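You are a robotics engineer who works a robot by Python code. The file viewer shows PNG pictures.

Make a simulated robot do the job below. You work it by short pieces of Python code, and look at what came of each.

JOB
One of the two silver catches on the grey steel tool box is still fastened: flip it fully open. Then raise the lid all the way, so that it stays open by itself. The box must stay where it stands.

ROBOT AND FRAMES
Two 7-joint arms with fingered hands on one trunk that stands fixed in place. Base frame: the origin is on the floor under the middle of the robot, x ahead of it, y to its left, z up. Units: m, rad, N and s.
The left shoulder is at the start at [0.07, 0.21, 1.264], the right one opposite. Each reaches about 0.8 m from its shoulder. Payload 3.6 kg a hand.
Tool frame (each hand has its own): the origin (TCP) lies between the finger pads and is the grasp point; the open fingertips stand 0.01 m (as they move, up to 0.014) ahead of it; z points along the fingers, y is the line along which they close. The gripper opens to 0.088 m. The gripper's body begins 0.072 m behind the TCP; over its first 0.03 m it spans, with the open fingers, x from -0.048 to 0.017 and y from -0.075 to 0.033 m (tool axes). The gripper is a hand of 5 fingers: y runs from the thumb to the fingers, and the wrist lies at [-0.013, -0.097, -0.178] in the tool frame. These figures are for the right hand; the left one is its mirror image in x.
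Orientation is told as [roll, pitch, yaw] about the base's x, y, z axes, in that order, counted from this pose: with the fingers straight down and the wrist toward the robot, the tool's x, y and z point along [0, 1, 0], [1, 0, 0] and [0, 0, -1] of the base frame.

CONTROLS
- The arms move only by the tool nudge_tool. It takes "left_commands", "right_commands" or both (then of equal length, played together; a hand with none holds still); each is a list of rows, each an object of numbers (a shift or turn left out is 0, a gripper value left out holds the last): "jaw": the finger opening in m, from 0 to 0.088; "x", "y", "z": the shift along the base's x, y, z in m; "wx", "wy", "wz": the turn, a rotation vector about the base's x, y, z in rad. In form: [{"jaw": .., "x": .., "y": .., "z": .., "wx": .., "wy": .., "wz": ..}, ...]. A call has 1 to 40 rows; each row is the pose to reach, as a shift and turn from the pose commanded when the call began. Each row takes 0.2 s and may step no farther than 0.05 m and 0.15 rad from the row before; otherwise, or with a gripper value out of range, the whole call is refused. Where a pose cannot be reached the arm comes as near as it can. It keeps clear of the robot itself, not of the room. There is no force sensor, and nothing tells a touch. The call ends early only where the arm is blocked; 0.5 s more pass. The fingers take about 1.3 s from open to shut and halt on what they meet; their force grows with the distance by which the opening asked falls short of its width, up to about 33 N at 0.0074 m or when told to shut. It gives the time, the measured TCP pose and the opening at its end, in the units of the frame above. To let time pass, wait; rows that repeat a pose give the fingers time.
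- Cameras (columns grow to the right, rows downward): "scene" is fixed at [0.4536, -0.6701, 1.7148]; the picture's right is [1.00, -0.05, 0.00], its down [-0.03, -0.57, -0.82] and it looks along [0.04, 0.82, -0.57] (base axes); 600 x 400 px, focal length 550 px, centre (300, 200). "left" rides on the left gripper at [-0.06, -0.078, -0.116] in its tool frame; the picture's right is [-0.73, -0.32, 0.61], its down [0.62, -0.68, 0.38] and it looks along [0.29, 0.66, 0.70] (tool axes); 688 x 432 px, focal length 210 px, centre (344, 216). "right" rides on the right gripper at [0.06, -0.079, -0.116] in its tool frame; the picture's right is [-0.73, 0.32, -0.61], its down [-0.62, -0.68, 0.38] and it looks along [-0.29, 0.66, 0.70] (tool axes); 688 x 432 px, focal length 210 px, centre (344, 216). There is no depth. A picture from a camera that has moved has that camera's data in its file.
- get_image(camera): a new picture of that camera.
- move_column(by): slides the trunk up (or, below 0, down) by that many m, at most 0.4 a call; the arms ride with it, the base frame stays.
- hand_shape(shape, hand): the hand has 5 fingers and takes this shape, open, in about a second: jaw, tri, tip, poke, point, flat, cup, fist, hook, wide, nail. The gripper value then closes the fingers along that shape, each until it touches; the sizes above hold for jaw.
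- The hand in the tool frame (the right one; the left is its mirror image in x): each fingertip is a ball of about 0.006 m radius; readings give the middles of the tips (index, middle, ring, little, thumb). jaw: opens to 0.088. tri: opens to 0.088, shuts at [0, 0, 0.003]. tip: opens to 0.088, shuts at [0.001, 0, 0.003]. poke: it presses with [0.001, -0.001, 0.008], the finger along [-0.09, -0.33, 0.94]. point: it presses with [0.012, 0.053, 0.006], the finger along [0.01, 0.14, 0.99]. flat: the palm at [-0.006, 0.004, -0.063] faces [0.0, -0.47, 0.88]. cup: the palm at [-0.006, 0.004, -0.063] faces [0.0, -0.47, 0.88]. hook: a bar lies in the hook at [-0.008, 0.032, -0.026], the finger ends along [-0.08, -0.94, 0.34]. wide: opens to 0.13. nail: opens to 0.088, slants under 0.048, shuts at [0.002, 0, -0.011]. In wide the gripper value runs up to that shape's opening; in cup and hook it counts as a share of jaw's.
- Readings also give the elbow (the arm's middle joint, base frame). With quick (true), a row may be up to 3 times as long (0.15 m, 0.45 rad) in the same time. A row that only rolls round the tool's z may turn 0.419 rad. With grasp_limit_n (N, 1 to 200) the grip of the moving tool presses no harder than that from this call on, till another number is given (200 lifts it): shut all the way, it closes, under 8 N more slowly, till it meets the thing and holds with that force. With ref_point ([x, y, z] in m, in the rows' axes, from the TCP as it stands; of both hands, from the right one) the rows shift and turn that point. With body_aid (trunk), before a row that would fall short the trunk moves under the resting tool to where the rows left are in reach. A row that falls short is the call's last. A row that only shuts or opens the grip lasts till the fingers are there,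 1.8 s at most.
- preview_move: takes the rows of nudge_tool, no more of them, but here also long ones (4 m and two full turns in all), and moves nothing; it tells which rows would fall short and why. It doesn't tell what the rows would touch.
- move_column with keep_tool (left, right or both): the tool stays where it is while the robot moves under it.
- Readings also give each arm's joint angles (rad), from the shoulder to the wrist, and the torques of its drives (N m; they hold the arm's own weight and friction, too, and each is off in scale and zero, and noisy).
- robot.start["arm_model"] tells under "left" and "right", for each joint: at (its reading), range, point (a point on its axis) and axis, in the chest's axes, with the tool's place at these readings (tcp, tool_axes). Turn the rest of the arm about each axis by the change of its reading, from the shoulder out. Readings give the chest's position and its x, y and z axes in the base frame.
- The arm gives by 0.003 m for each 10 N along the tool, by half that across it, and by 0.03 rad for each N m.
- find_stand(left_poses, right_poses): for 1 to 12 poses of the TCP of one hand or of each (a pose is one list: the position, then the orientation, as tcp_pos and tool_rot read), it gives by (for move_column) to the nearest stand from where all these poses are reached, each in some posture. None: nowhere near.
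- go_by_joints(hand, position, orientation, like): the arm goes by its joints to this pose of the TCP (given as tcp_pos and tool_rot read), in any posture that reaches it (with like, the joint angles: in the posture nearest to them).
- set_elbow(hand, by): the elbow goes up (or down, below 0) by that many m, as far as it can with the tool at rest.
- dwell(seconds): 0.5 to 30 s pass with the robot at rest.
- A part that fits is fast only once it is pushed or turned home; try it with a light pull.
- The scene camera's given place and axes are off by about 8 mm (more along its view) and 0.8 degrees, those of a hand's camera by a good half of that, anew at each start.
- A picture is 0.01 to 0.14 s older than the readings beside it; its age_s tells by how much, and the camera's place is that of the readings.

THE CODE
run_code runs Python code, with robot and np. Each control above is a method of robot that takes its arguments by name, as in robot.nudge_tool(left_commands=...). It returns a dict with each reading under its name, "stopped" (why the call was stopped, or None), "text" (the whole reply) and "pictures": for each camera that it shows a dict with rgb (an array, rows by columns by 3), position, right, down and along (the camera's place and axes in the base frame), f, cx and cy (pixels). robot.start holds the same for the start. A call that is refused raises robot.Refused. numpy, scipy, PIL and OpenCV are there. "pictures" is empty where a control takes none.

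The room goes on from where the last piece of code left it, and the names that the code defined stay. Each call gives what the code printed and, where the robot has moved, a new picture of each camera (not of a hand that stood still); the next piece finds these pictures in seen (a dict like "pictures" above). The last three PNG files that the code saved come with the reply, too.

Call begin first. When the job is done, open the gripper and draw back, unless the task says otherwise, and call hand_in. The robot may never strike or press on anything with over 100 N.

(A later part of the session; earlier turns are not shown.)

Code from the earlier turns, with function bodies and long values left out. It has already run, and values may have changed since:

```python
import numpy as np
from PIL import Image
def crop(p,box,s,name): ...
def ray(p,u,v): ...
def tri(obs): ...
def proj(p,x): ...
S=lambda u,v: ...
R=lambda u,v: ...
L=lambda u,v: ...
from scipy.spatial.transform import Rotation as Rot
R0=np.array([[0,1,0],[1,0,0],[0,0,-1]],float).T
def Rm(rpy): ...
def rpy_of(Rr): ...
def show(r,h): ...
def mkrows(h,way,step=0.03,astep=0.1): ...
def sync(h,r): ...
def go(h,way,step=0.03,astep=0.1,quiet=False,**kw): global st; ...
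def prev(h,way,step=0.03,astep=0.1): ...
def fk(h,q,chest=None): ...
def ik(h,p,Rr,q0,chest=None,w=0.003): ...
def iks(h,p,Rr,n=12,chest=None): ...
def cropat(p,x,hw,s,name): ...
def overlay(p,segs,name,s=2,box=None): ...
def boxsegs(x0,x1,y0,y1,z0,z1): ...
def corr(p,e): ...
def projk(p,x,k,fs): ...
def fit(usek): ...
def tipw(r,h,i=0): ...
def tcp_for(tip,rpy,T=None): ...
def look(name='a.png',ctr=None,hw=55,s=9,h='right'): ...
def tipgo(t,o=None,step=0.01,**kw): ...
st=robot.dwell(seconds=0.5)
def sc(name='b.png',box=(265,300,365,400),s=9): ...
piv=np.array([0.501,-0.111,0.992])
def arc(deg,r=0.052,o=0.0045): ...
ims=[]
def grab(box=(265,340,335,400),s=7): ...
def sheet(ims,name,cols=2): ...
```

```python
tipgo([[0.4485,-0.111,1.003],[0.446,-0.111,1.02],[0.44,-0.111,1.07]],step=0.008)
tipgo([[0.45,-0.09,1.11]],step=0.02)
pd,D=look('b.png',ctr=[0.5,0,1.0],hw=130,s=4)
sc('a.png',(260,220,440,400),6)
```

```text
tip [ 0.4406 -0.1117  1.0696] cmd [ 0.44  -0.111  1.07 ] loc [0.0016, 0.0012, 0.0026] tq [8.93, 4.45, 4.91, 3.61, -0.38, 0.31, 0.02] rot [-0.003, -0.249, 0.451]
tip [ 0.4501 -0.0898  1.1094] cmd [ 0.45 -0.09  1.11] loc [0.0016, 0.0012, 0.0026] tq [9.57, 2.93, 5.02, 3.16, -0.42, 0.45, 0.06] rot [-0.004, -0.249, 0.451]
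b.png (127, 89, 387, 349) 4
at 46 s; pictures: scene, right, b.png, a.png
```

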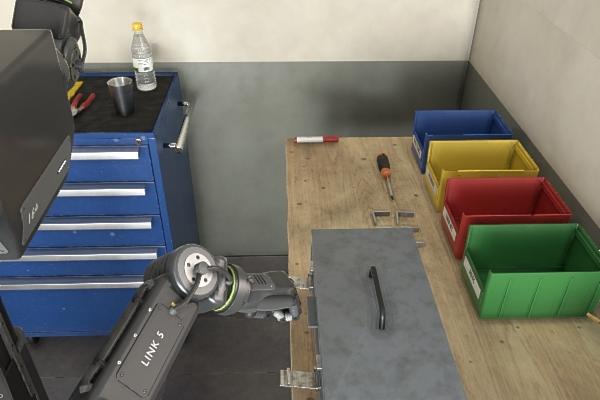

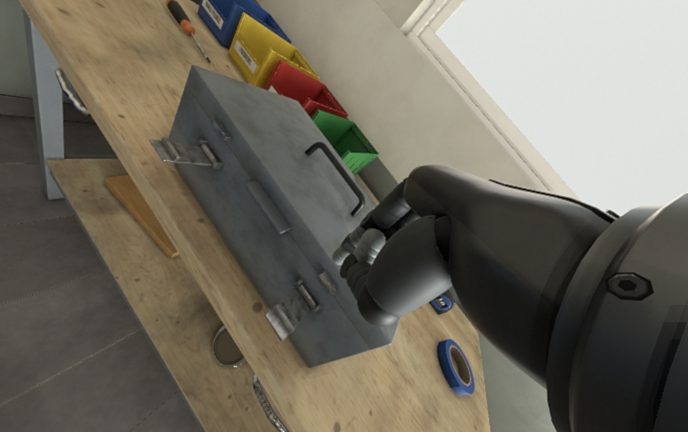

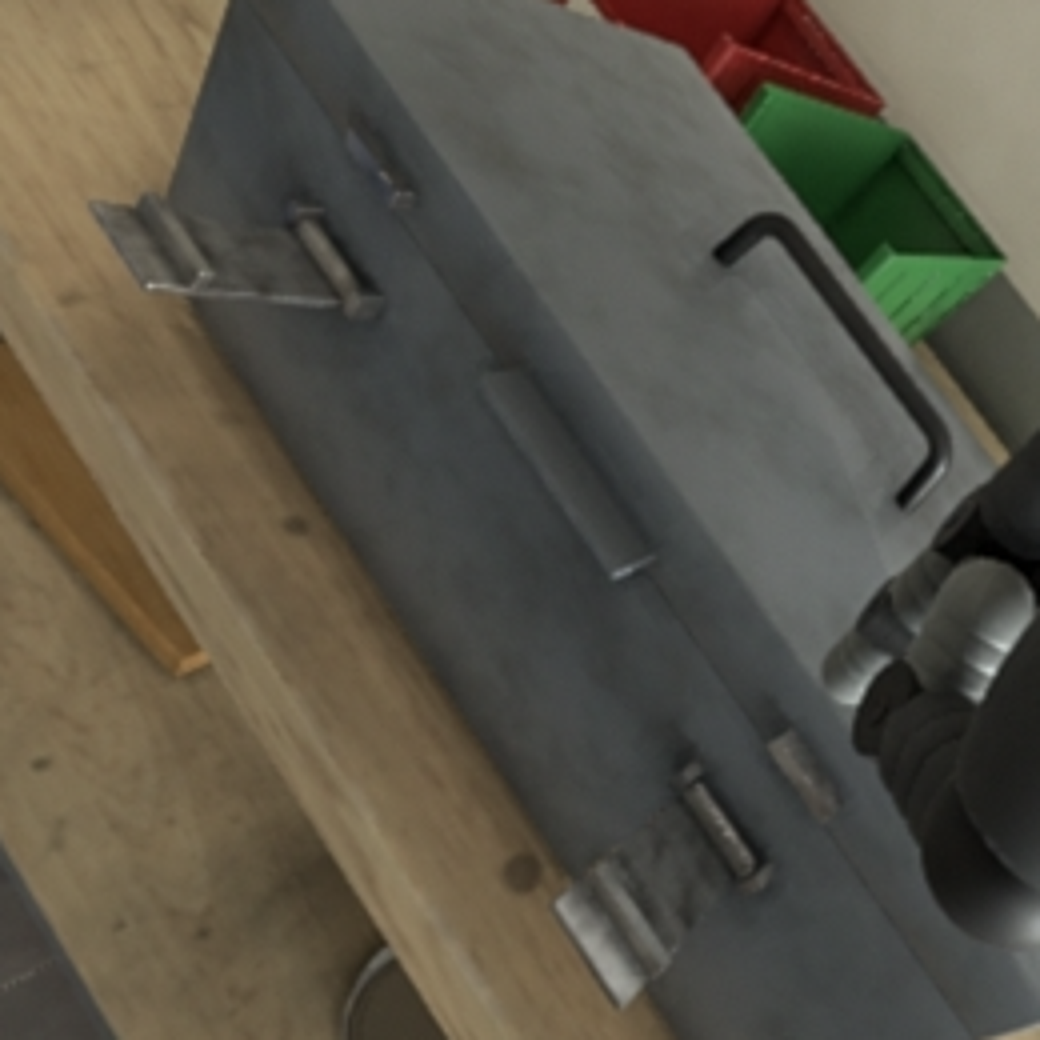

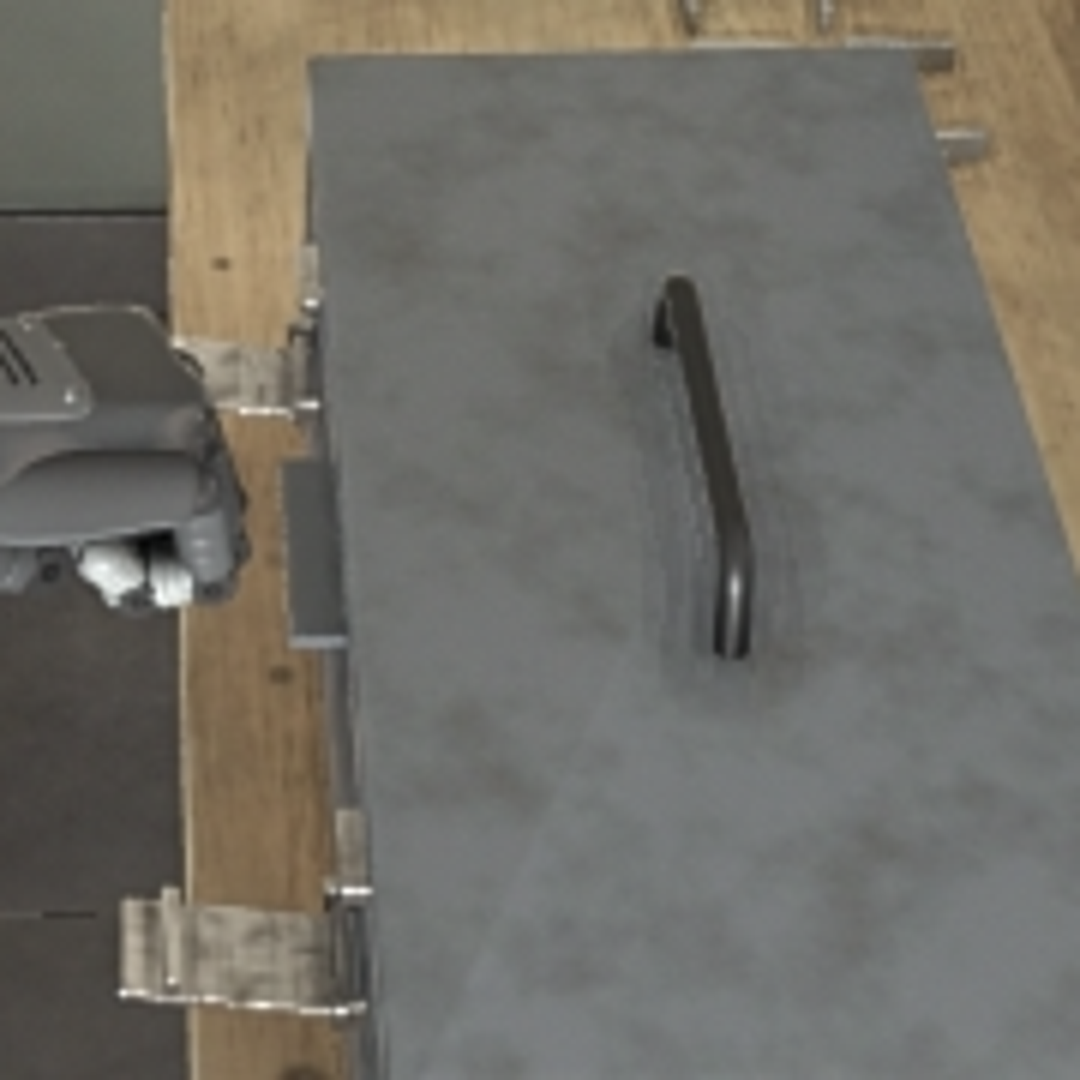

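```python
H=np.array([0.707,0,1.023])
def Ry(d): return Rot.from_euler('y',np.radians(d)).as_matrix()
def lidpose(th,rel,yaw=0,y=0.0,ball=(0.501,1.025),T=(0,0,0.003)):
    # th lid angle; rel: tilt of hand against lid (deg, + = wrist towards lid's outside); yaw about lid's normal
    Rr=Ry(th)@Rot.from_euler('z',np.radians(yaw)).as_matrix()@Ry(-90+rel)@R0
    b=H+Ry(th)@(np.array([ball[0],y,ball[1]])-H)
    return b-Rr@np.array(T),Rr
qn=np.array(st['right_joint angles'])
for cz in (1.394,1.30):
  for yaw in (0,20):
    for r0,r1 in ((20,-25),(25,-10)):
        q=qn.copy();print('cz',cz,'yaw',yaw,r0,r1)
        for th in (0,20,40,60,80,95,110):
            p,Rr=lidpose(th,r0+(r1-r0)*th/110,yaw)
            q,e,mg=ik('right',p,Rr,q,chest=[0.002,0,cz])
            print('  ',th,p.round(3),q.round(2),round(e,3),round(mg,2),fk('right',q,[0.002,0,cz])[2][3].round(2))
```

```text
cz 1.394 yaw 0 20 -25
   0 [0.498 0.    1.026] [ 0.11  0.13 -0.94  1.37 -1.91 -1.03  2.05] 0.0 0.38 [ 0.12 -0.23  1.09]
   20 [0.512 0.    1.097] [ 0.08  0.13 -0.83  1.78 -1.4  -0.85  1.43] 0.0 0.53 [ 0.11 -0.23  1.09]
   40 [0.548 0.    1.159] [ 0.22  0.04 -0.72  1.92 -0.83 -0.98  0.87] 0.0 0.43 [ 0.16 -0.2   1.1 ]
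   60 [0.604 0.    1.205] [ 0.5  -0.07 -0.6   1.81 -0.47 -1.21  0.6 ] 0.0 0.2 [ 0.24 -0.17  1.14]
   80 [0.672 0.    1.229] [ 1.64  0.27 -1.79  1.44  0.59 -1.12  1.53] 0.0 0.29 [ 0.37 -0.26  1.41]
   95 [0.726 0.    1.231] [ 1.58  0.11 -1.65  0.97  0.85 -1.    1.12] 0.0 0.41 [ 0.38 -0.21  1.4 ]
   110 [0.779 0.    1.219] [ 1.53 -0.23 -1.32  0.2   0.95 -0.89  0.54] 0.075 0.16 [ 0.36 -0.11  1.39]
cz 1.394 yaw 0 25 -10
   0 [0.498 0.    1.026] [ 0.09  0.14 -0.93  1.46 -1.79 -0.97  1.93] 0.0 0.45 [ 0.12 -0.23  1.09]
   20 [0.512 0.    1.097] [ 0.08  0.11 -0.8   1.85 -1.18 -0.87  1.22] 0.0 0.51 [ 0.11 -0.22  1.09]
   40 [0.549 0.    1.159] [ 0.25 -0.03 -0.66  1.94 -0.66 -1.1   0.67] 0.0 0.31 [ 0.17 -0.18  1.1 ]
   60 [0.605 0.    1.205] [ 0.56 -0.15 -0.51  1.75 -0.36 -1.38  0.48] 0.0 0.04 [ 0.25 -0.15  1.15]
   80 [0.673 0.    1.229] [ 0.88 -0.36 -0.17  1.28 -0.35 -1.41  0.26] 0.001 0.0 [ 0.31 -0.1   1.24]
   95 [0.727 0.    1.231] [ 1.59 -0.09 -1.55  0.52  1.16 -1.07  0.7 ] 0.0 0.31 [ 0.37 -0.15  1.4 ]
   110 [0.78  0.    1.219] [ 1.57 -0.2  -1.43  0.2   1.23 -1.07  0.45] 0.193 0.16 [ 0.36 -0.12  1.4 ]
cz 1.394 yaw 20 20 -25
   0 [ 0.498 -0.001  1.026] [ 0.3   0.4  -1.2   1.46 -1.83 -0.92  2.3 ] 0.0 0.49 [ 0.17 -0.3   1.12]
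   20 [ 0.512 -0.001  1.097] [ 0.14  0.37 -0.85  1.84 -1.29 -0.57  1.71] 0.0 0.67 [ 0.13 -0.3   1.11]
   40 [ 0.548 -0.001  1.159] [ 0.31  0.32 -0.77  1.98 -0.51 -0.76  1.12] 0.0 0.53 [ 0.18 -0.29  1.12]
   60 [ 0.604 -0.001  1.205] [ 0.65  0.32 -0.81  1.87 -0.08 -1.03  1.07] 0.0 0.38 [ 0.27 -0.29  1.17]
   80 [ 0.672 -0.001  1.229] [ 1.33  0.42 -1.4   1.53  0.43 -0.97  1.5 ] 0.0 0.45 [ 0.36 -0.31  1.33]
   95 [ 0.726 -0.001  1.231] [ 1.46  0.25 -1.46  1.1   0.8  -0.87  1.27] 0.0 0.54 [ 0.37 -0.26  1.36]
   110 [ 0.779 -0.001  1.219] [ 1.5  -0.16 -1.24  0.2   1.1  -0.8   0.65] 0.034 0.17 [ 0.37 -0.13  1.38]
cz 1.394 yaw 20 25 -10
   0 [ 0.498 -0.001  1.026] [ 0.28  0.42 -1.16  1.54 -1.71 -0.83  2.18] 0.0 0.58 [ 0.16 -0.31  1.12]
   20 [ 0.512 -0.001  1.097] [ 0.17  0.38 -0.85  1.91 -0.94 -0.6   1.4 ] 0.0 0.6 [ 0.14 -0.3   1.11]
   40 [ 0.549 -0.001  1.159] [ 0.38  0.32 -0.75  2.01 -0.24 -0.9   0.94] 0.0 0.51 [ 0.2  -0.29  1.13]
   60 [ 0.605 -0.001  1.205] [ 1.2   0.54 -1.37  1.83  0.29 -1.03  1.5 ] 0.0 0.38 [ 0.33 -0.34  1.3 ]
   80 [ 0.673 -0.001  1.229] [ 1.49  0.39 -1.53  1.39  0.87 -0.89  1.31] 0.0 0.52 [ 0.36 -0.3   1.37]
   95 [ 0.727 -0.001  1.231] [ 1.54  0.13 -1.49  0.78  1.28 -0.91  0.86] 0.0 0.5 [ 0.38 -0.22  1.39]
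   110 [ 0.78  -0.001  1.219] [ 1.54 -0.13 -1.3   0.2   1.37 -0.98  0.51] 0.145 0.16 [ 0.37 -0.14  1.39]
cz 1.3 yaw 0 20 -25
   0 [0.498 0.    1.026] [ 0.08  0.17 -0.89  1.75 -1.7  -0.91  1.68] 0.0 0.51 [ 0.11 -0.24  1.  ]
   20 [0.512 0.    1.097] [ 0.12  0.08 -0.79  2.03 -1.12 -0.9   1.02] 0.0 0.48 [ 0.13 -0.21  1.  ]
   40 [0.548 0.    1.159] [ 0.33 -0.09 -0.65  2.07 -0.68 -1.15  0.56] 0.0 0.26 [ 0.19 -0.16  1.02]
   60 [0.604 0.    1.205] [ 0.65 -0.21 -0.49  1.86 -0.44 -1.4   0.4 ] 0.0 0.02 [ 0.27 -0.13  1.08]
   80 [0.672 0.    1.229] [ 0.93 -0.39 -0.2   1.44 -0.4  -1.41  0.23] 0.001 0.0 [ 0.31 -0.09  1.16]
   95 [0.726 0.    1.231] [ 1.78  0.09 -1.69  0.92  1.08 -1.05  1.01] 0.0 0.36 [ 0.37 -0.21  1.36]
   110 [0.779 0.    1.219] [ 1.69 -0.22 -1.38  0.2   1.1  -1.01  0.49] 0.089 0.16 [ 0.36 -0.11  1.34]
cz 1.3 yaw 0 25 -10
   0 [0.498 0.    1.026] [ 0.06  0.16 -0.86  1.81 -1.56 -0.87  1.54] 0.0 0.54 [ 0.11 -0.24  1.  ]
   20 [0.512 0.    1.097] [ 0.13  0.03 -0.75  2.07 -0.94 -0.97  0.83] 0.0 0.43 [ 0.13 -0.2   1.  ]
   40 [0.549 0.    1.159] [ 0.37 -0.19 -0.57  2.06 -0.59 -1.3   0.41] 0.0 0.12 [ 0.2  -0.14  1.03]
   60 [0.605 0.    1.205] [ 0.65 -0.4  -0.3   1.76 -0.48 -1.41  0.19] 0.059 0.0 [ 0.26 -0.08  1.1 ]
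   80 [0.673 0.    1.229] [ 1.14 -0.4  -0.07  1.09 -0.36 -1.41  0.24] 0.105 0.0 [ 0.34 -0.09  1.21]
   95 [0.727 0.    1.231] [ 1.75 -0.21 -1.46  0.25  1.24 -1.17  0.5 ] 0.005 0.19 [ 0.36 -0.12  1.36]
   110 [0.78  0.    1.219] [ 1.72 -0.2  -1.42  0.2   1.29 -1.19  0.42] 0.213 0.16 [ 0.36 -0.12  1.35]
cz 1.3 yaw 20 20 -25
   0 [ 0.498 -0.001  1.026] [ 0.24  0.46 -1.02  1.83 -1.6  -0.73  1.94] 0.0 0.68 [ 0.15 -0.32  1.03]
   20 [ 0.512 -0.001  1.097] [ 0.22  0.37 -0.8   2.1  -0.8  -0.68  1.2 ] 0.0 0.41 [ 0.15 -0.3   1.02]
   40 [ 0.548 -0.001  1.159] [ 0.42  0.24 -0.67  2.14 -0.26 -1.    0.84] 0.0 0.37 [ 0.22 -0.26  1.03]
   60 [ 0.604 -0.001  1.205] [ 1.42  0.56 -1.46  1.94  0.25 -1.14  1.66] 0.0 0.27 [ 0.34 -0.35  1.26]
   80 [ 0.672 -0.001  1.229] [ 1.68  0.43 -1.59  1.53  0.72 -0.97  1.54] 0.0 0.45 [ 0.36 -0.31  1.33]
   95 [ 0.726 -0.001  1.231] [ 1.69  0.24 -1.56  1.07  1.06 -0.92  1.22] 0.0 0.5 [ 0.37 -0.26  1.34]
   110 [ 0.779 -0.001  1.219] [ 1.66 -0.16 -1.29  0.2   1.21 -0.93  0.64] 0.045 0.17 [ 0.37 -0.13  1.34]
cz 1.3 yaw 20 25 -10
   0 [ 0.498 -0.001  1.026] [ 0.18  0.43 -0.93  1.89 -1.43 -0.63  1.74] 0.0 0.62 [ 0.14 -0.32  1.02]
   20 [ 0.512 -0.001  1.097] [ 0.24  0.35 -0.76  2.15 -0.54 -0.77  0.97] 0.0 0.37 [ 0.16 -0.3   1.02]
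   40 [ 0.549 -0.001  1.159] [ 0.59  0.32 -0.74  2.14 -0.05 -1.17  0.89] 0.0 0.24 [ 0.25 -0.29  1.07]
   60 [ 0.605 -0.001  1.205] [ 1.63  0.56 -1.6   1.86  0.58 -1.03  1.62] 0.0 0.39 [ 0.34 -0.35  1.32]
   80 [ 0.673 -0.001  1.229] [ 1.75  0.38 -1.62  1.36  1.13 -0.93  1.26] 0.0 0.49 [ 0.36 -0.3   1.35]
   95 [ 0.727 -0.001  1.231] [ 1.73  0.09 -1.56  0.69  1.49 -1.01  0.79] 0.0 0.4 [ 0.37 -0.21  1.35]
   110 [ 0.78  -0.001  1.219] [ 1.69 -0.13 -1.38  0.2   1.49 -1.1   0.53] 0.162 0.16 [ 0.37 -0.14  1.34]
at 46 s; pictures: none, as the robot has not moved
```

```python
r=robot.hand_shape(shape='jaw',hand='right');st=robot.dwell(seconds=1.0);print(st['right_fingertips'],st['right_opening'])
YAW=12;Y=-0.005
p,Rr=lidpose(0,12,YAW,Y);print(p,rpy_of(Rr))
way=[([0.43,-0.02,1.11],Rr),(p+[-0.07,-0.005,0.0],Rr)]
prev('right',way)
```

```text
[[0.0058, 0.0488, 0.0018], [-0.0086, 0.0499, 0.0031], [-0.0229, 0.0495, -0.0004], [-0.0361, 0.0481, -0.015], [0.0003, -0.0497, 0.0009]] 0.0827
[ 0.4981 -0.0056  1.0256] [-0.     -1.3614  0.2094]
every row is in reach
right fingertips at the last pose, as now bent (base frame): [[0.439, -0.003, 1.073], [0.443, -0.017, 1.074], [0.443, -0.031, 1.075], [0.43, -0.047, 1.076], [0.419, -0.013, 0.976]]
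at 48 s; pictures: scene, right
```

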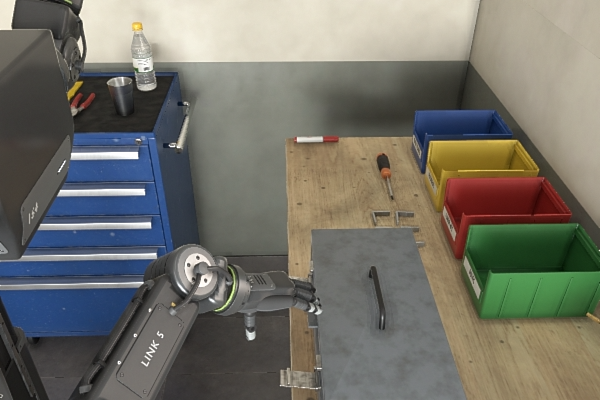

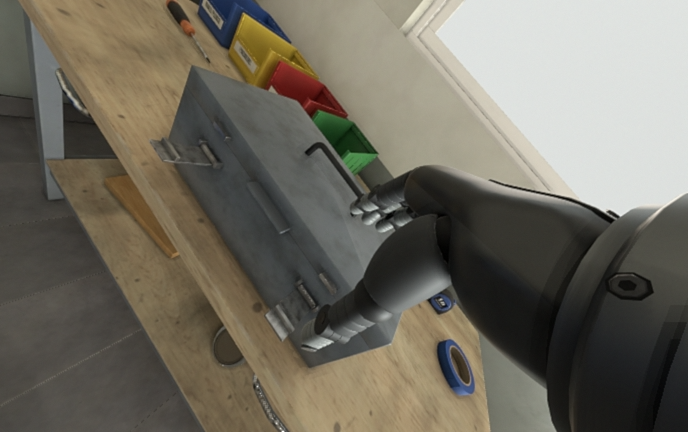

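```python
way=[([0.44,-0.02,1.11],Rr,0.04),(p+[-0.055,-0.005,0.0],Rr,0.024)]
r=go('right',way,step=0.02,astep=0.09)
st=robot.dwell(seconds=1.0);print(st['right_fingertips'],st['right_opening'])
for i in range(5):print(tipw(st,'right',i))
pd,D=look('a.png',hw=110,s=4)
sc('b.png',(220,260,360,400),7)
```

```text
t 52.6 stopped None right [ 0.4435 -0.0108  1.0235] [-0.001 -1.361  0.216] open 0.0226
  q [0.178, 0.356, -1.227, 1.44, -1.967, -1.204, 2.255] tq [6.36, -1.25, 2.29, 4.48, -0.51, -0.5, 0.1] elb [0.1339, -0.293, 1.1023]
  err [ 0.0004 -0.0002 -0.0021]
[[0.0051, 0.0173, 0.0041], [-0.0091, 0.0177, 0.0047], [-0.0231, 0.0189, 0.0001], [-0.0358, 0.0198, -0.0108], [0.0004, -0.018, 0.0021]] 0.0226
[ 0.4501 -0.0042  1.0395]
[ 0.4537 -0.0179  1.0397]
[ 0.4526 -0.0325  1.0419]
[ 0.4451 -0.0471  1.045 ]
[ 0.4419 -0.0108  1.0054]
a.png (234, 125, 454, 345) 4
at 54 s; pictures: scene, right, a.png, b.png
```

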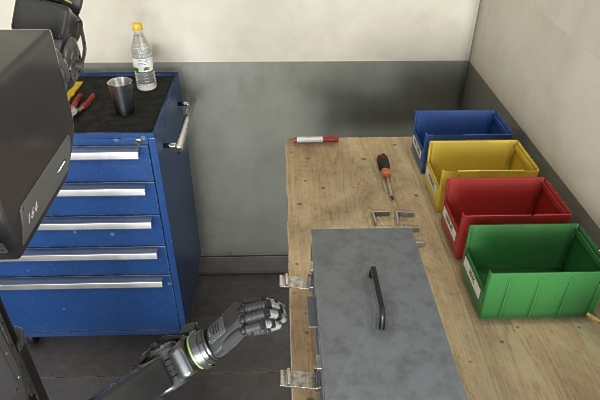

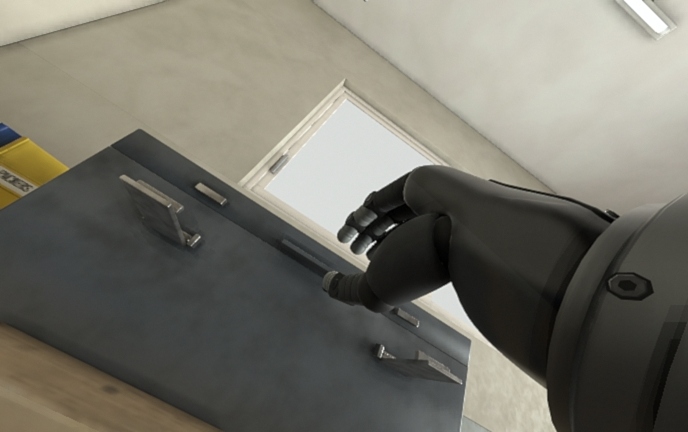

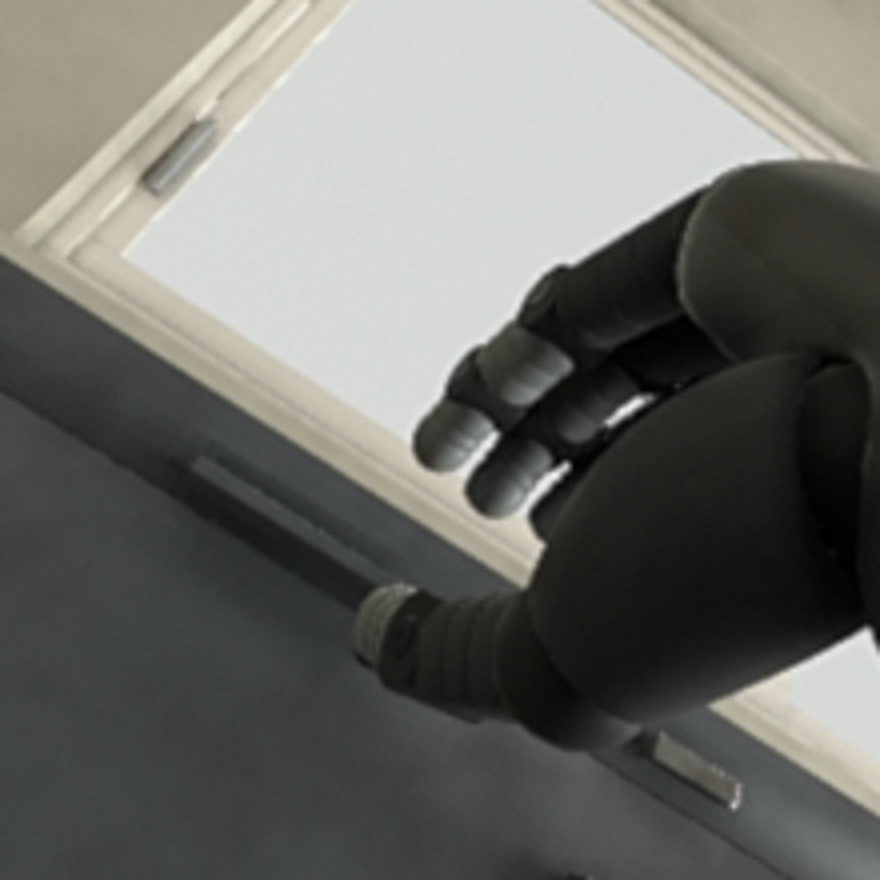

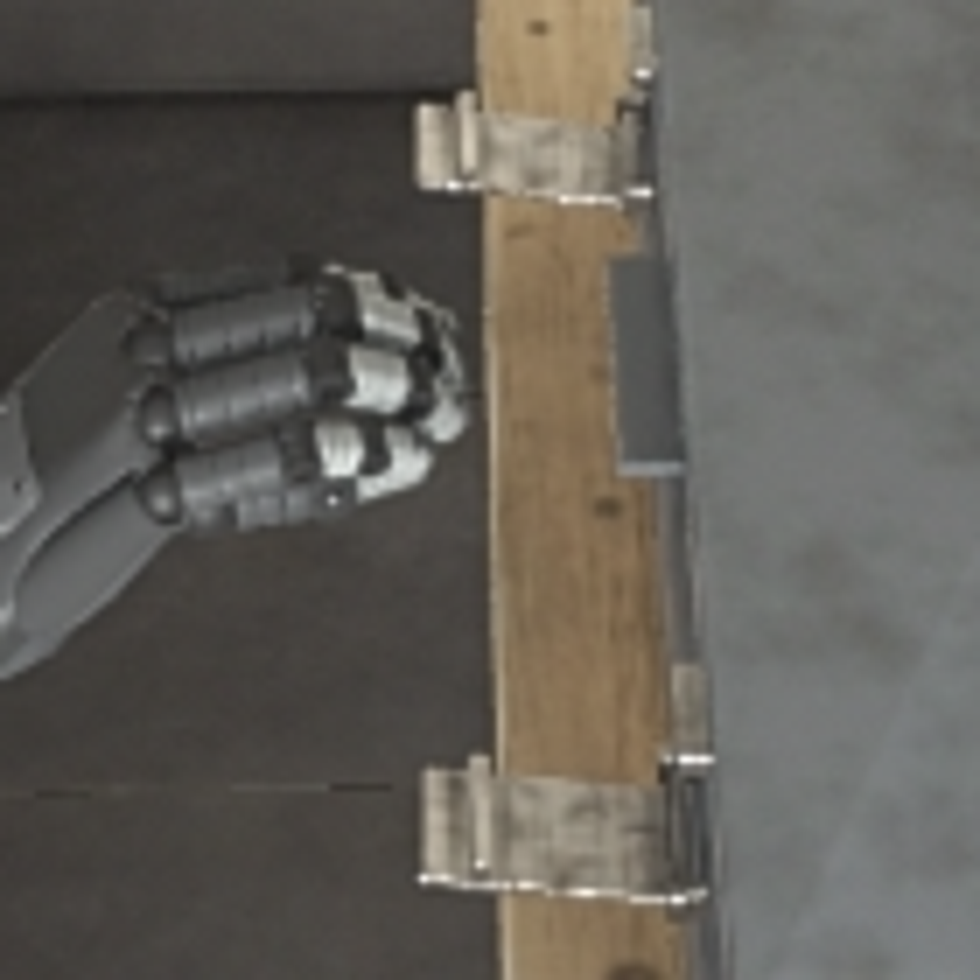

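```python
p,Rr=lidpose(0,3,4,0.0,ball=(0.5005,1.0255));print(p,rpy_of(Rr))
prev('right',[(p+[-0.03,0,0.0],Rr),(p,Rr)])
r=go('right',[(p+[-0.028,0,0.0],Rr)],step=0.01,astep=0.05)
st=robot.dwell(seconds=0.5)
for i in range(5):print(tipw(st,'right',i))
pd,D=look('a.png',hw=80,s=6)
segs=boxsegs(.4925,.508,-.0355,.0345,1.0235,1.0265)+[((.509,-.2,1.047),(.509,.196,1.047)),((.509,-.2,1.023),(.509,.196,1.023))]
overlay(pd,segs,'b.png',4,(150,130,450,350))
sc('c.png',(250,280,340,370),10)
```

```text
[ 0.4975 -0.0002  1.0257] [ 0.     -1.5184  0.0698]
every row is in reach
right fingertips at the last pose, as now bent (base frame): [[0.502, 0.005, 1.043], [0.503, -0.009, 1.043], [0.5, -0.023, 1.045], [0.49, -0.037, 1.046], [0.499, 0.0, 1.008]]
t 55.0 stopped None right [0.469  0.0005 1.0268] [ 0.    -1.52   0.074] open 0.0226
  q [0.168, 0.124, -1.052, 1.124, -2.206, -1.339, 2.365] tq [6.25, -3.35, 1.78, 4.42, -0.5, -0.56, 0.03] elb [0.1363, -0.2216, 1.095]
  err [-0.0005  0.0007  0.0011]
[0.4736 0.0057 1.0439]
[ 0.4752 -0.0084  1.0442]
[ 0.4717 -0.0227  1.0457]
[ 0.4618 -0.0361  1.0471]
[0.4702 0.0008 1.0087]
a.png (264, 153, 424, 313) 6
at 56 s; pictures: scene, right, a.png, b.png, c.png
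```

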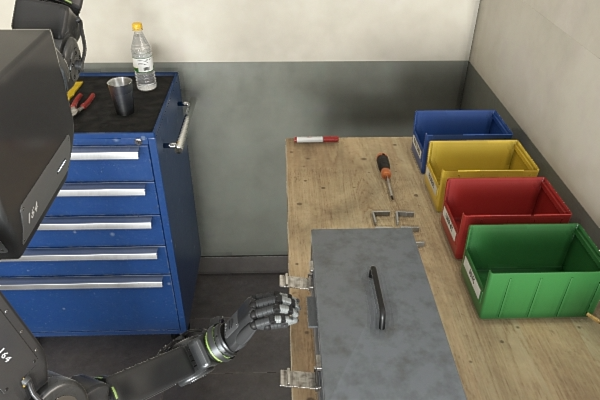

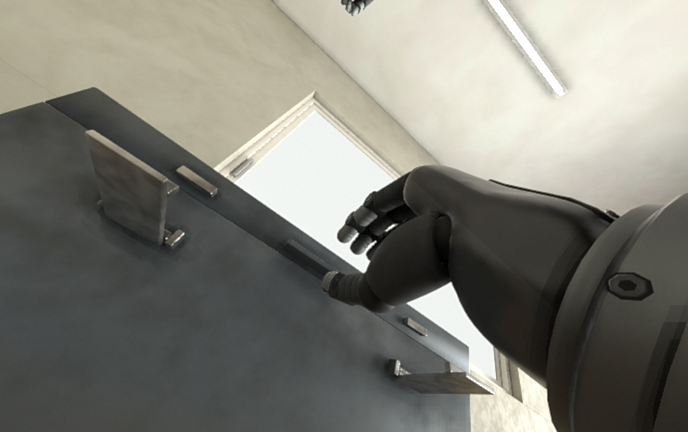

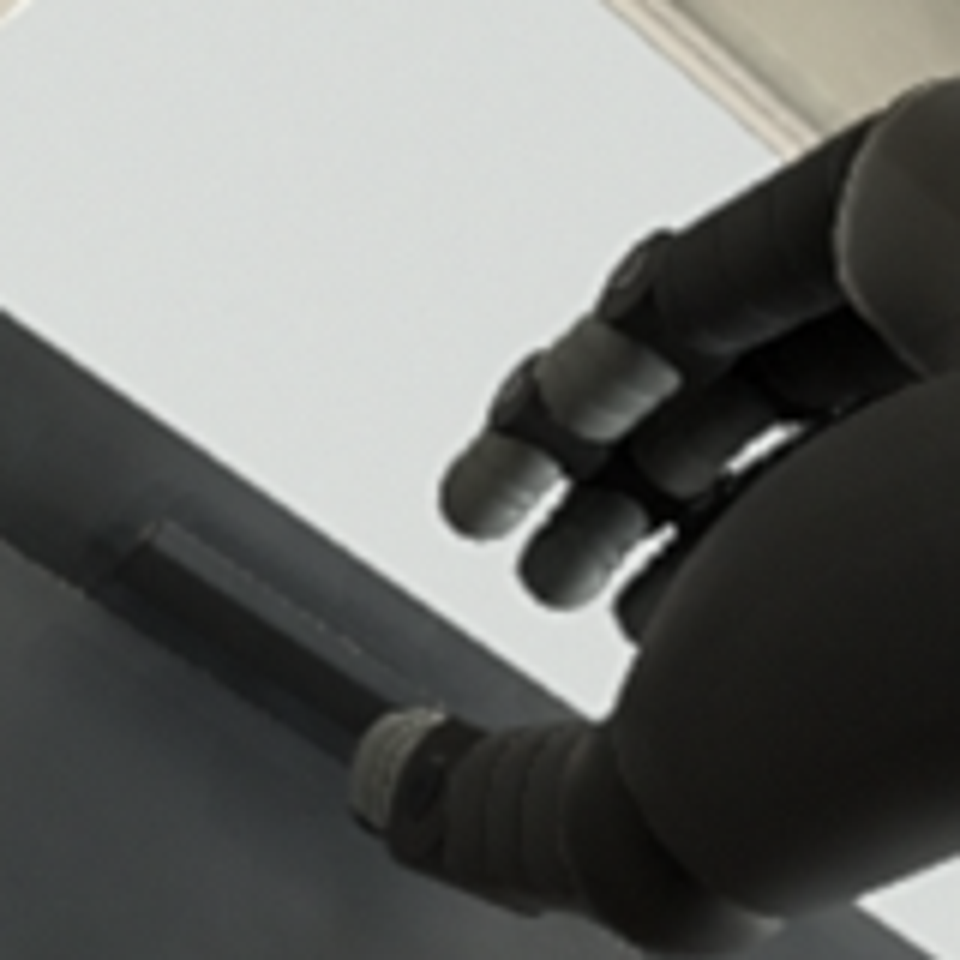

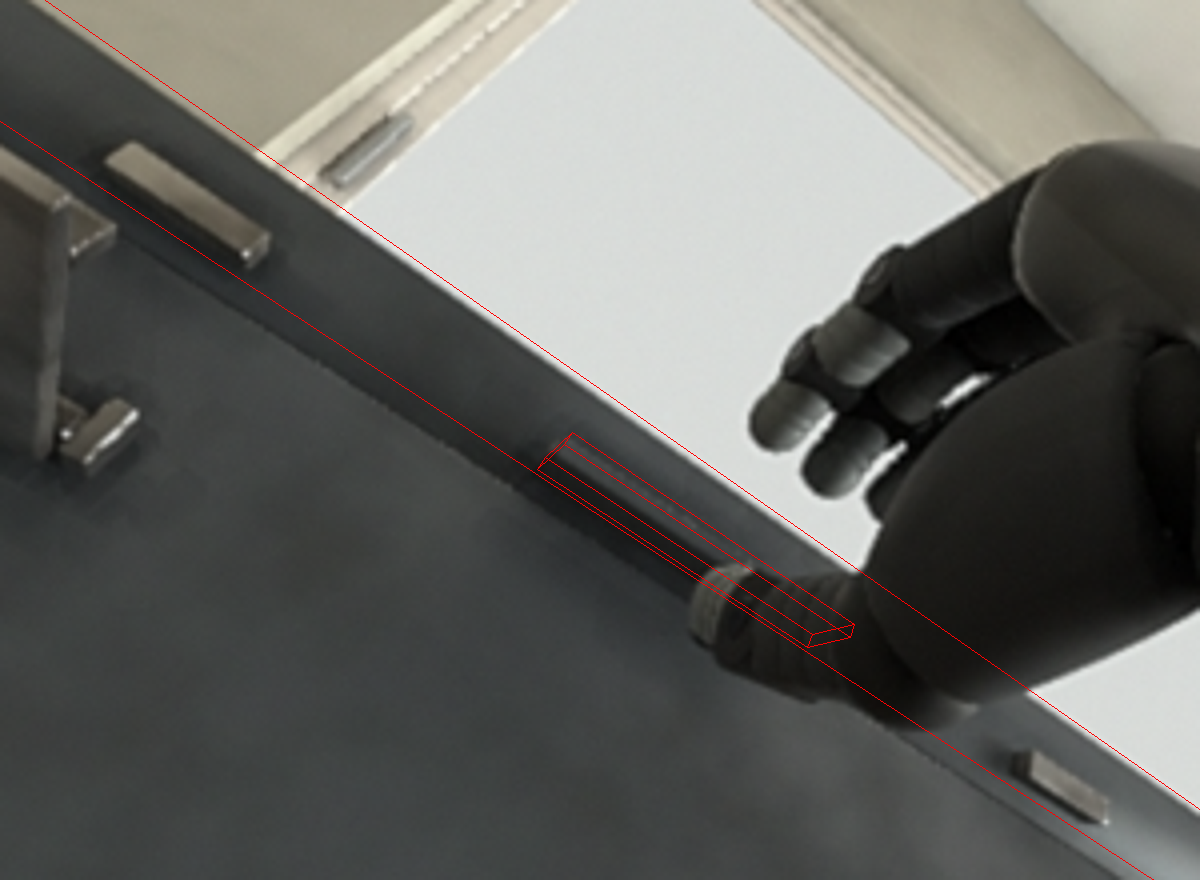

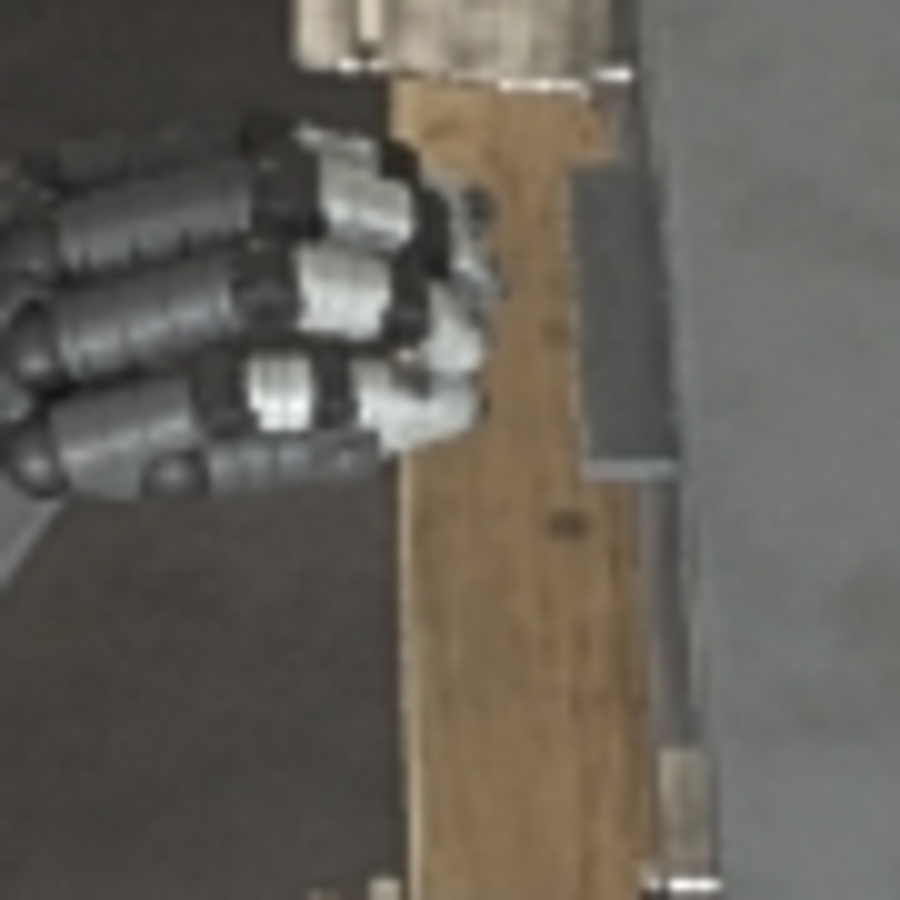

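```python
H=np.array([0.707,0,1.020])
BALL=(0.5005,1.0235)
p,Rr=lidpose(0,3,4,0.0,ball=BALL)
r=go('right',[(p+[-0.01,0,0],Rr),(p,Rr)],step=0.005)
for i in range(5):print(tipw(st,'right',i))
pd,D=look('a.png',hw=60,s=8)
r=robot.nudge_tool(right_commands=[{'jaw':0.0}],grasp_limit_n=10);st=robot.dwell(seconds=0.7);show(st,'right')
print(st['right_fingertips'])
for i in range(5):print(tipw(st,'right',i))
pd,D=look('b.png',hw=60,s=8)
sc('c.png',(250,280,340,370),10)
```

```text
t 57.2 stopped None right [ 0.4969 -0.0012  1.0238] [ 0.01  -1.52   0.061] open 0.0226
  q [0.236, 0.087, -1.044, 1.023, -2.189, -1.333, 2.414] tq [7.93, -3.59, 1.6, 4.34, -0.43, -0.53, 0.1] elb [0.1556, -0.2113, 1.0982]
  err [-0.0006 -0.001   0.0001]
[0.5015 0.0042 1.0409]
[ 0.5031 -0.0099  1.0412]
[ 0.4996 -0.0242  1.0427]
[ 0.4897 -0.0376  1.0441]
[ 0.4981 -0.0007  1.0057]
a.png (284, 175, 404, 295) 8
t 59.4 stopped None right [ 0.4968 -0.0001  1.0254] [-0.023 -1.524  0.095] open 0.0002
  q [0.236, 0.089, -1.044, 1.025, -2.189, -1.333, 2.41] tq [5.65, -2.3, 1.34, 3.23, 0.03, 0.15, 0.07] elb [0.1556, -0.2113, 1.0982]
[[0.0049, 0.0048, 0.0037], [-0.0093, 0.0062, 0.0045], [-0.0239, 0.0065, 0.0011], [-0.0362, 0.0002, -0.01], [0.0003, -0.0061, 0.0017]]
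[0.5004 0.0051 1.03  ]
[ 0.5022 -0.009   1.0314]
[ 0.4999 -0.0238  1.0319]
[ 0.4895 -0.0369  1.0261]
[0.4982 0.0003 1.0192]
b.png (279, 188, 399, 308) 8
at 59 s; pictures: scene, right, a.png, b.png, c.png
```

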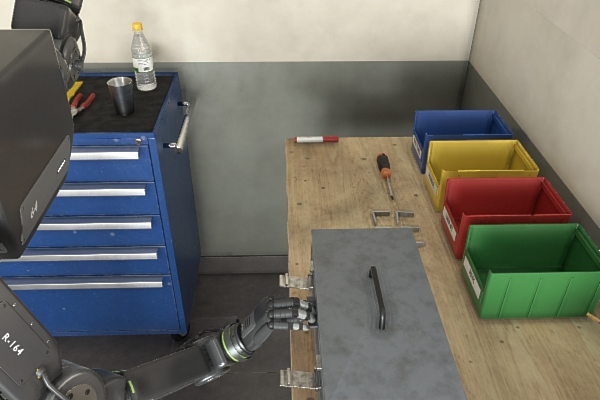

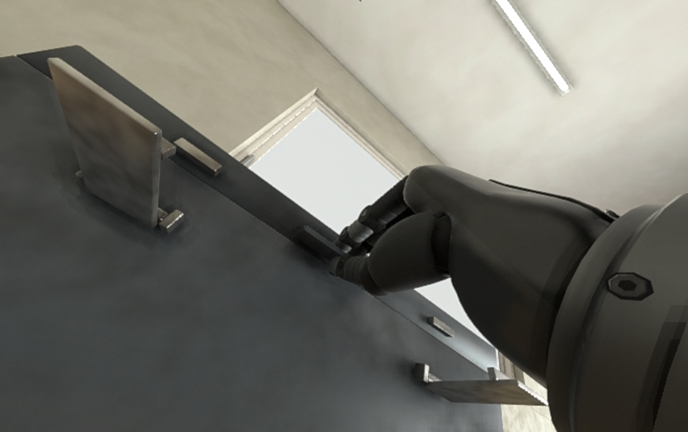

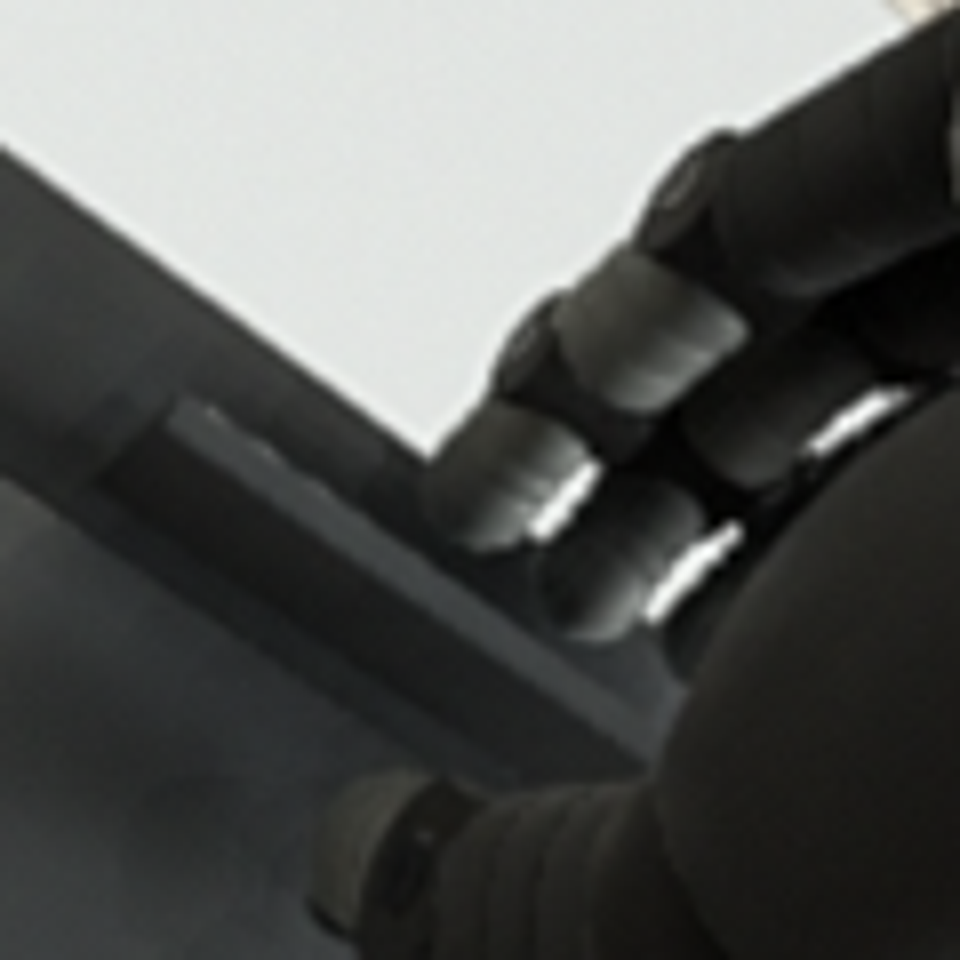

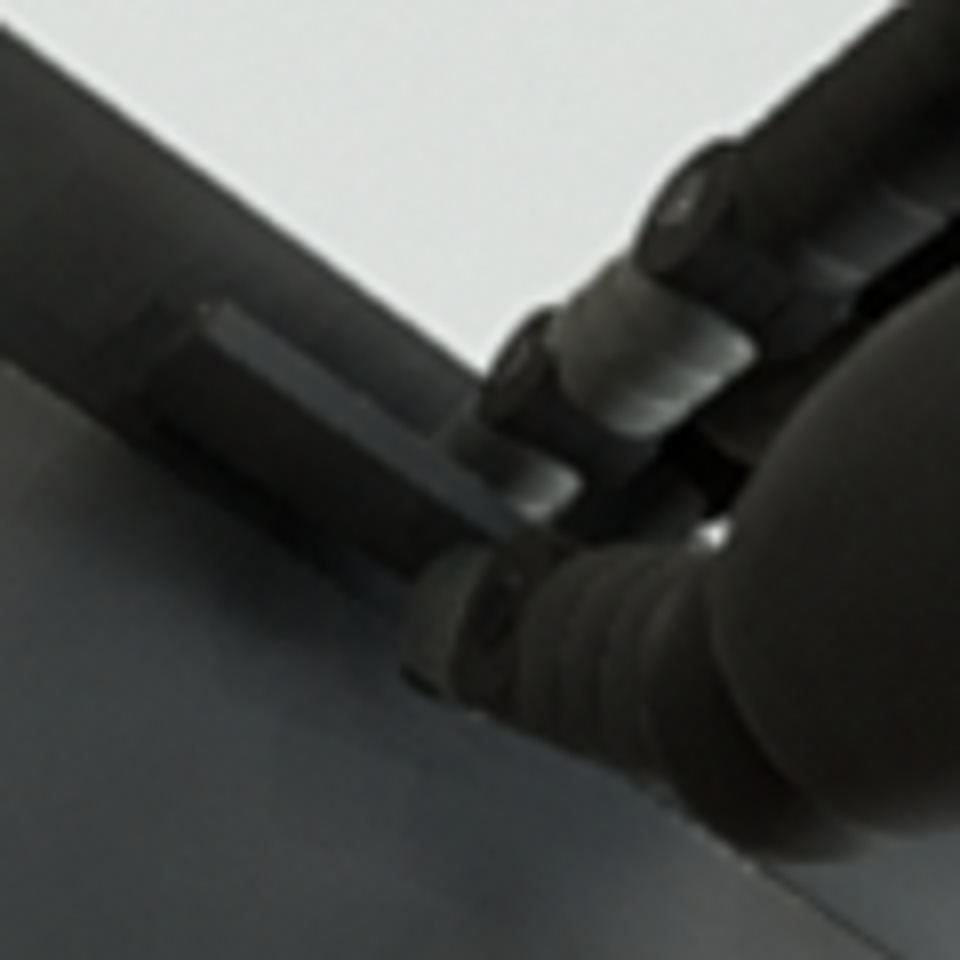

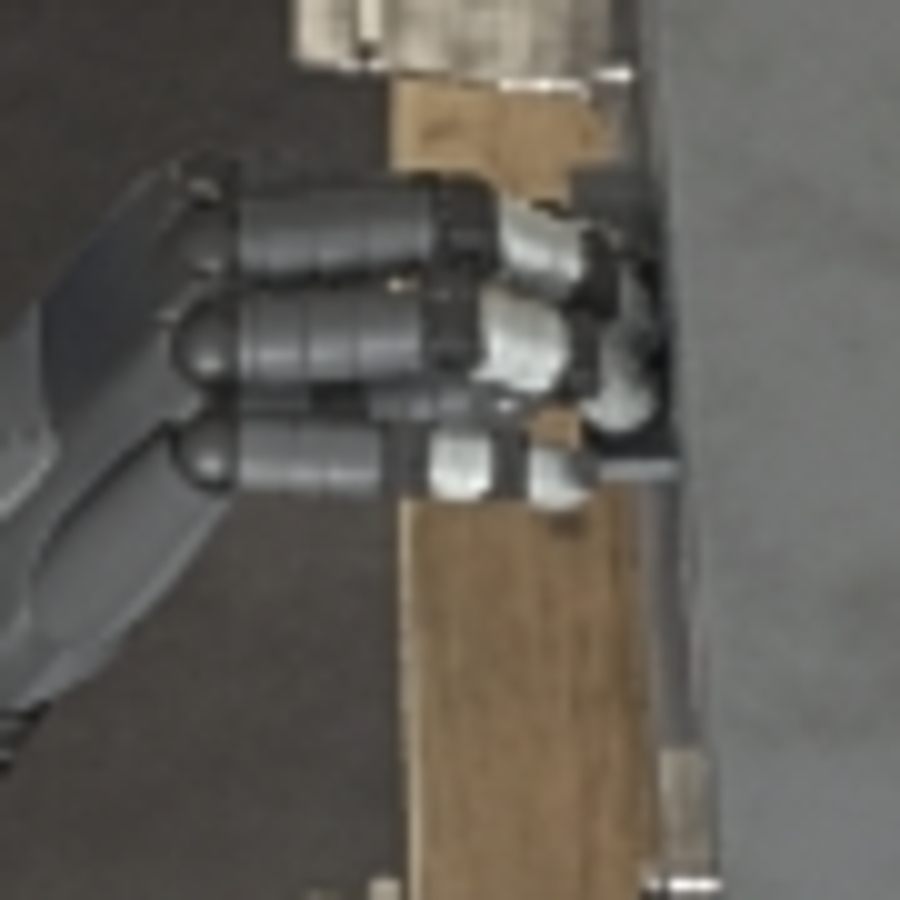

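```python
def sched(th):
    rel=np.interp(th,[0,30,100,115],[3,3,-25,-38]); yaw=np.interp(th,[0,30,100],[4,6,12])
    return lidpose(th,rel,yaw,0.0,ball=BALL)
prev('right',[sched(t) for t in range(5,116,5)],step=0.05,astep=0.15)
def lift(a,b,d=2.0):
    n=int(np.ceil(abs(b-a)/d)); r=go('right',[sched(t) for t in np.linspace(a,b,n+1)[1:]],step=0.05,astep=0.15)
    print(r['right_fingertips'],r['chest position']); 
    if 'short' in r['text'] or 'reach' in r['text']: print(r['text'])
    return r
r=lift(0,12,1.2)
pd,D=look('b.png',hw=60,s=8)
sc('c.png',(250,200,470,400),5)
```

```text
right hand would fall short: row 23 (row 23: the arm is stretched; short by 0.017 m and 0.017 rad; no clear posture reaches the last pose from here; with body_aid the robot looks for a place from which the rows are in reach)
right fingertips at the last pose, as now bent (base frame): [[0.803, 0.004, 1.207], [0.803, -0.009, 1.204], [0.801, -0.025, 1.204], [0.792, -0.037, 1.212], [0.791, 0.001, 1.205]]
t 61.9 stopped None right [0.5034 0.0003 1.0664] [ 0.068 -1.31   0.016] open 0.0002
  q [0.126, 0.194, -0.939, 1.492, -1.957, -0.976, 2.091] tq [7.99, -3.42, 2.61, 6.49, -0.71, -0.64, 0.1] elb [0.1249, -0.2462, 1.0943]
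  err [ 0.0005  0.0006 -0.0007]
[[0.0041, 0.0041, 0.0033], [-0.009, 0.0049, 0.0032], [-0.0234, 0.0053, 0.0001], [-0.0374, 0.0012, -0.0102], [0.0006, -0.0081, 0.0023]] [0.0018, 0.0021, 1.3937]
b.png (281, 190, 401, 310) 8
at 62 s; pictures: scene, right, b.png, c.png
```

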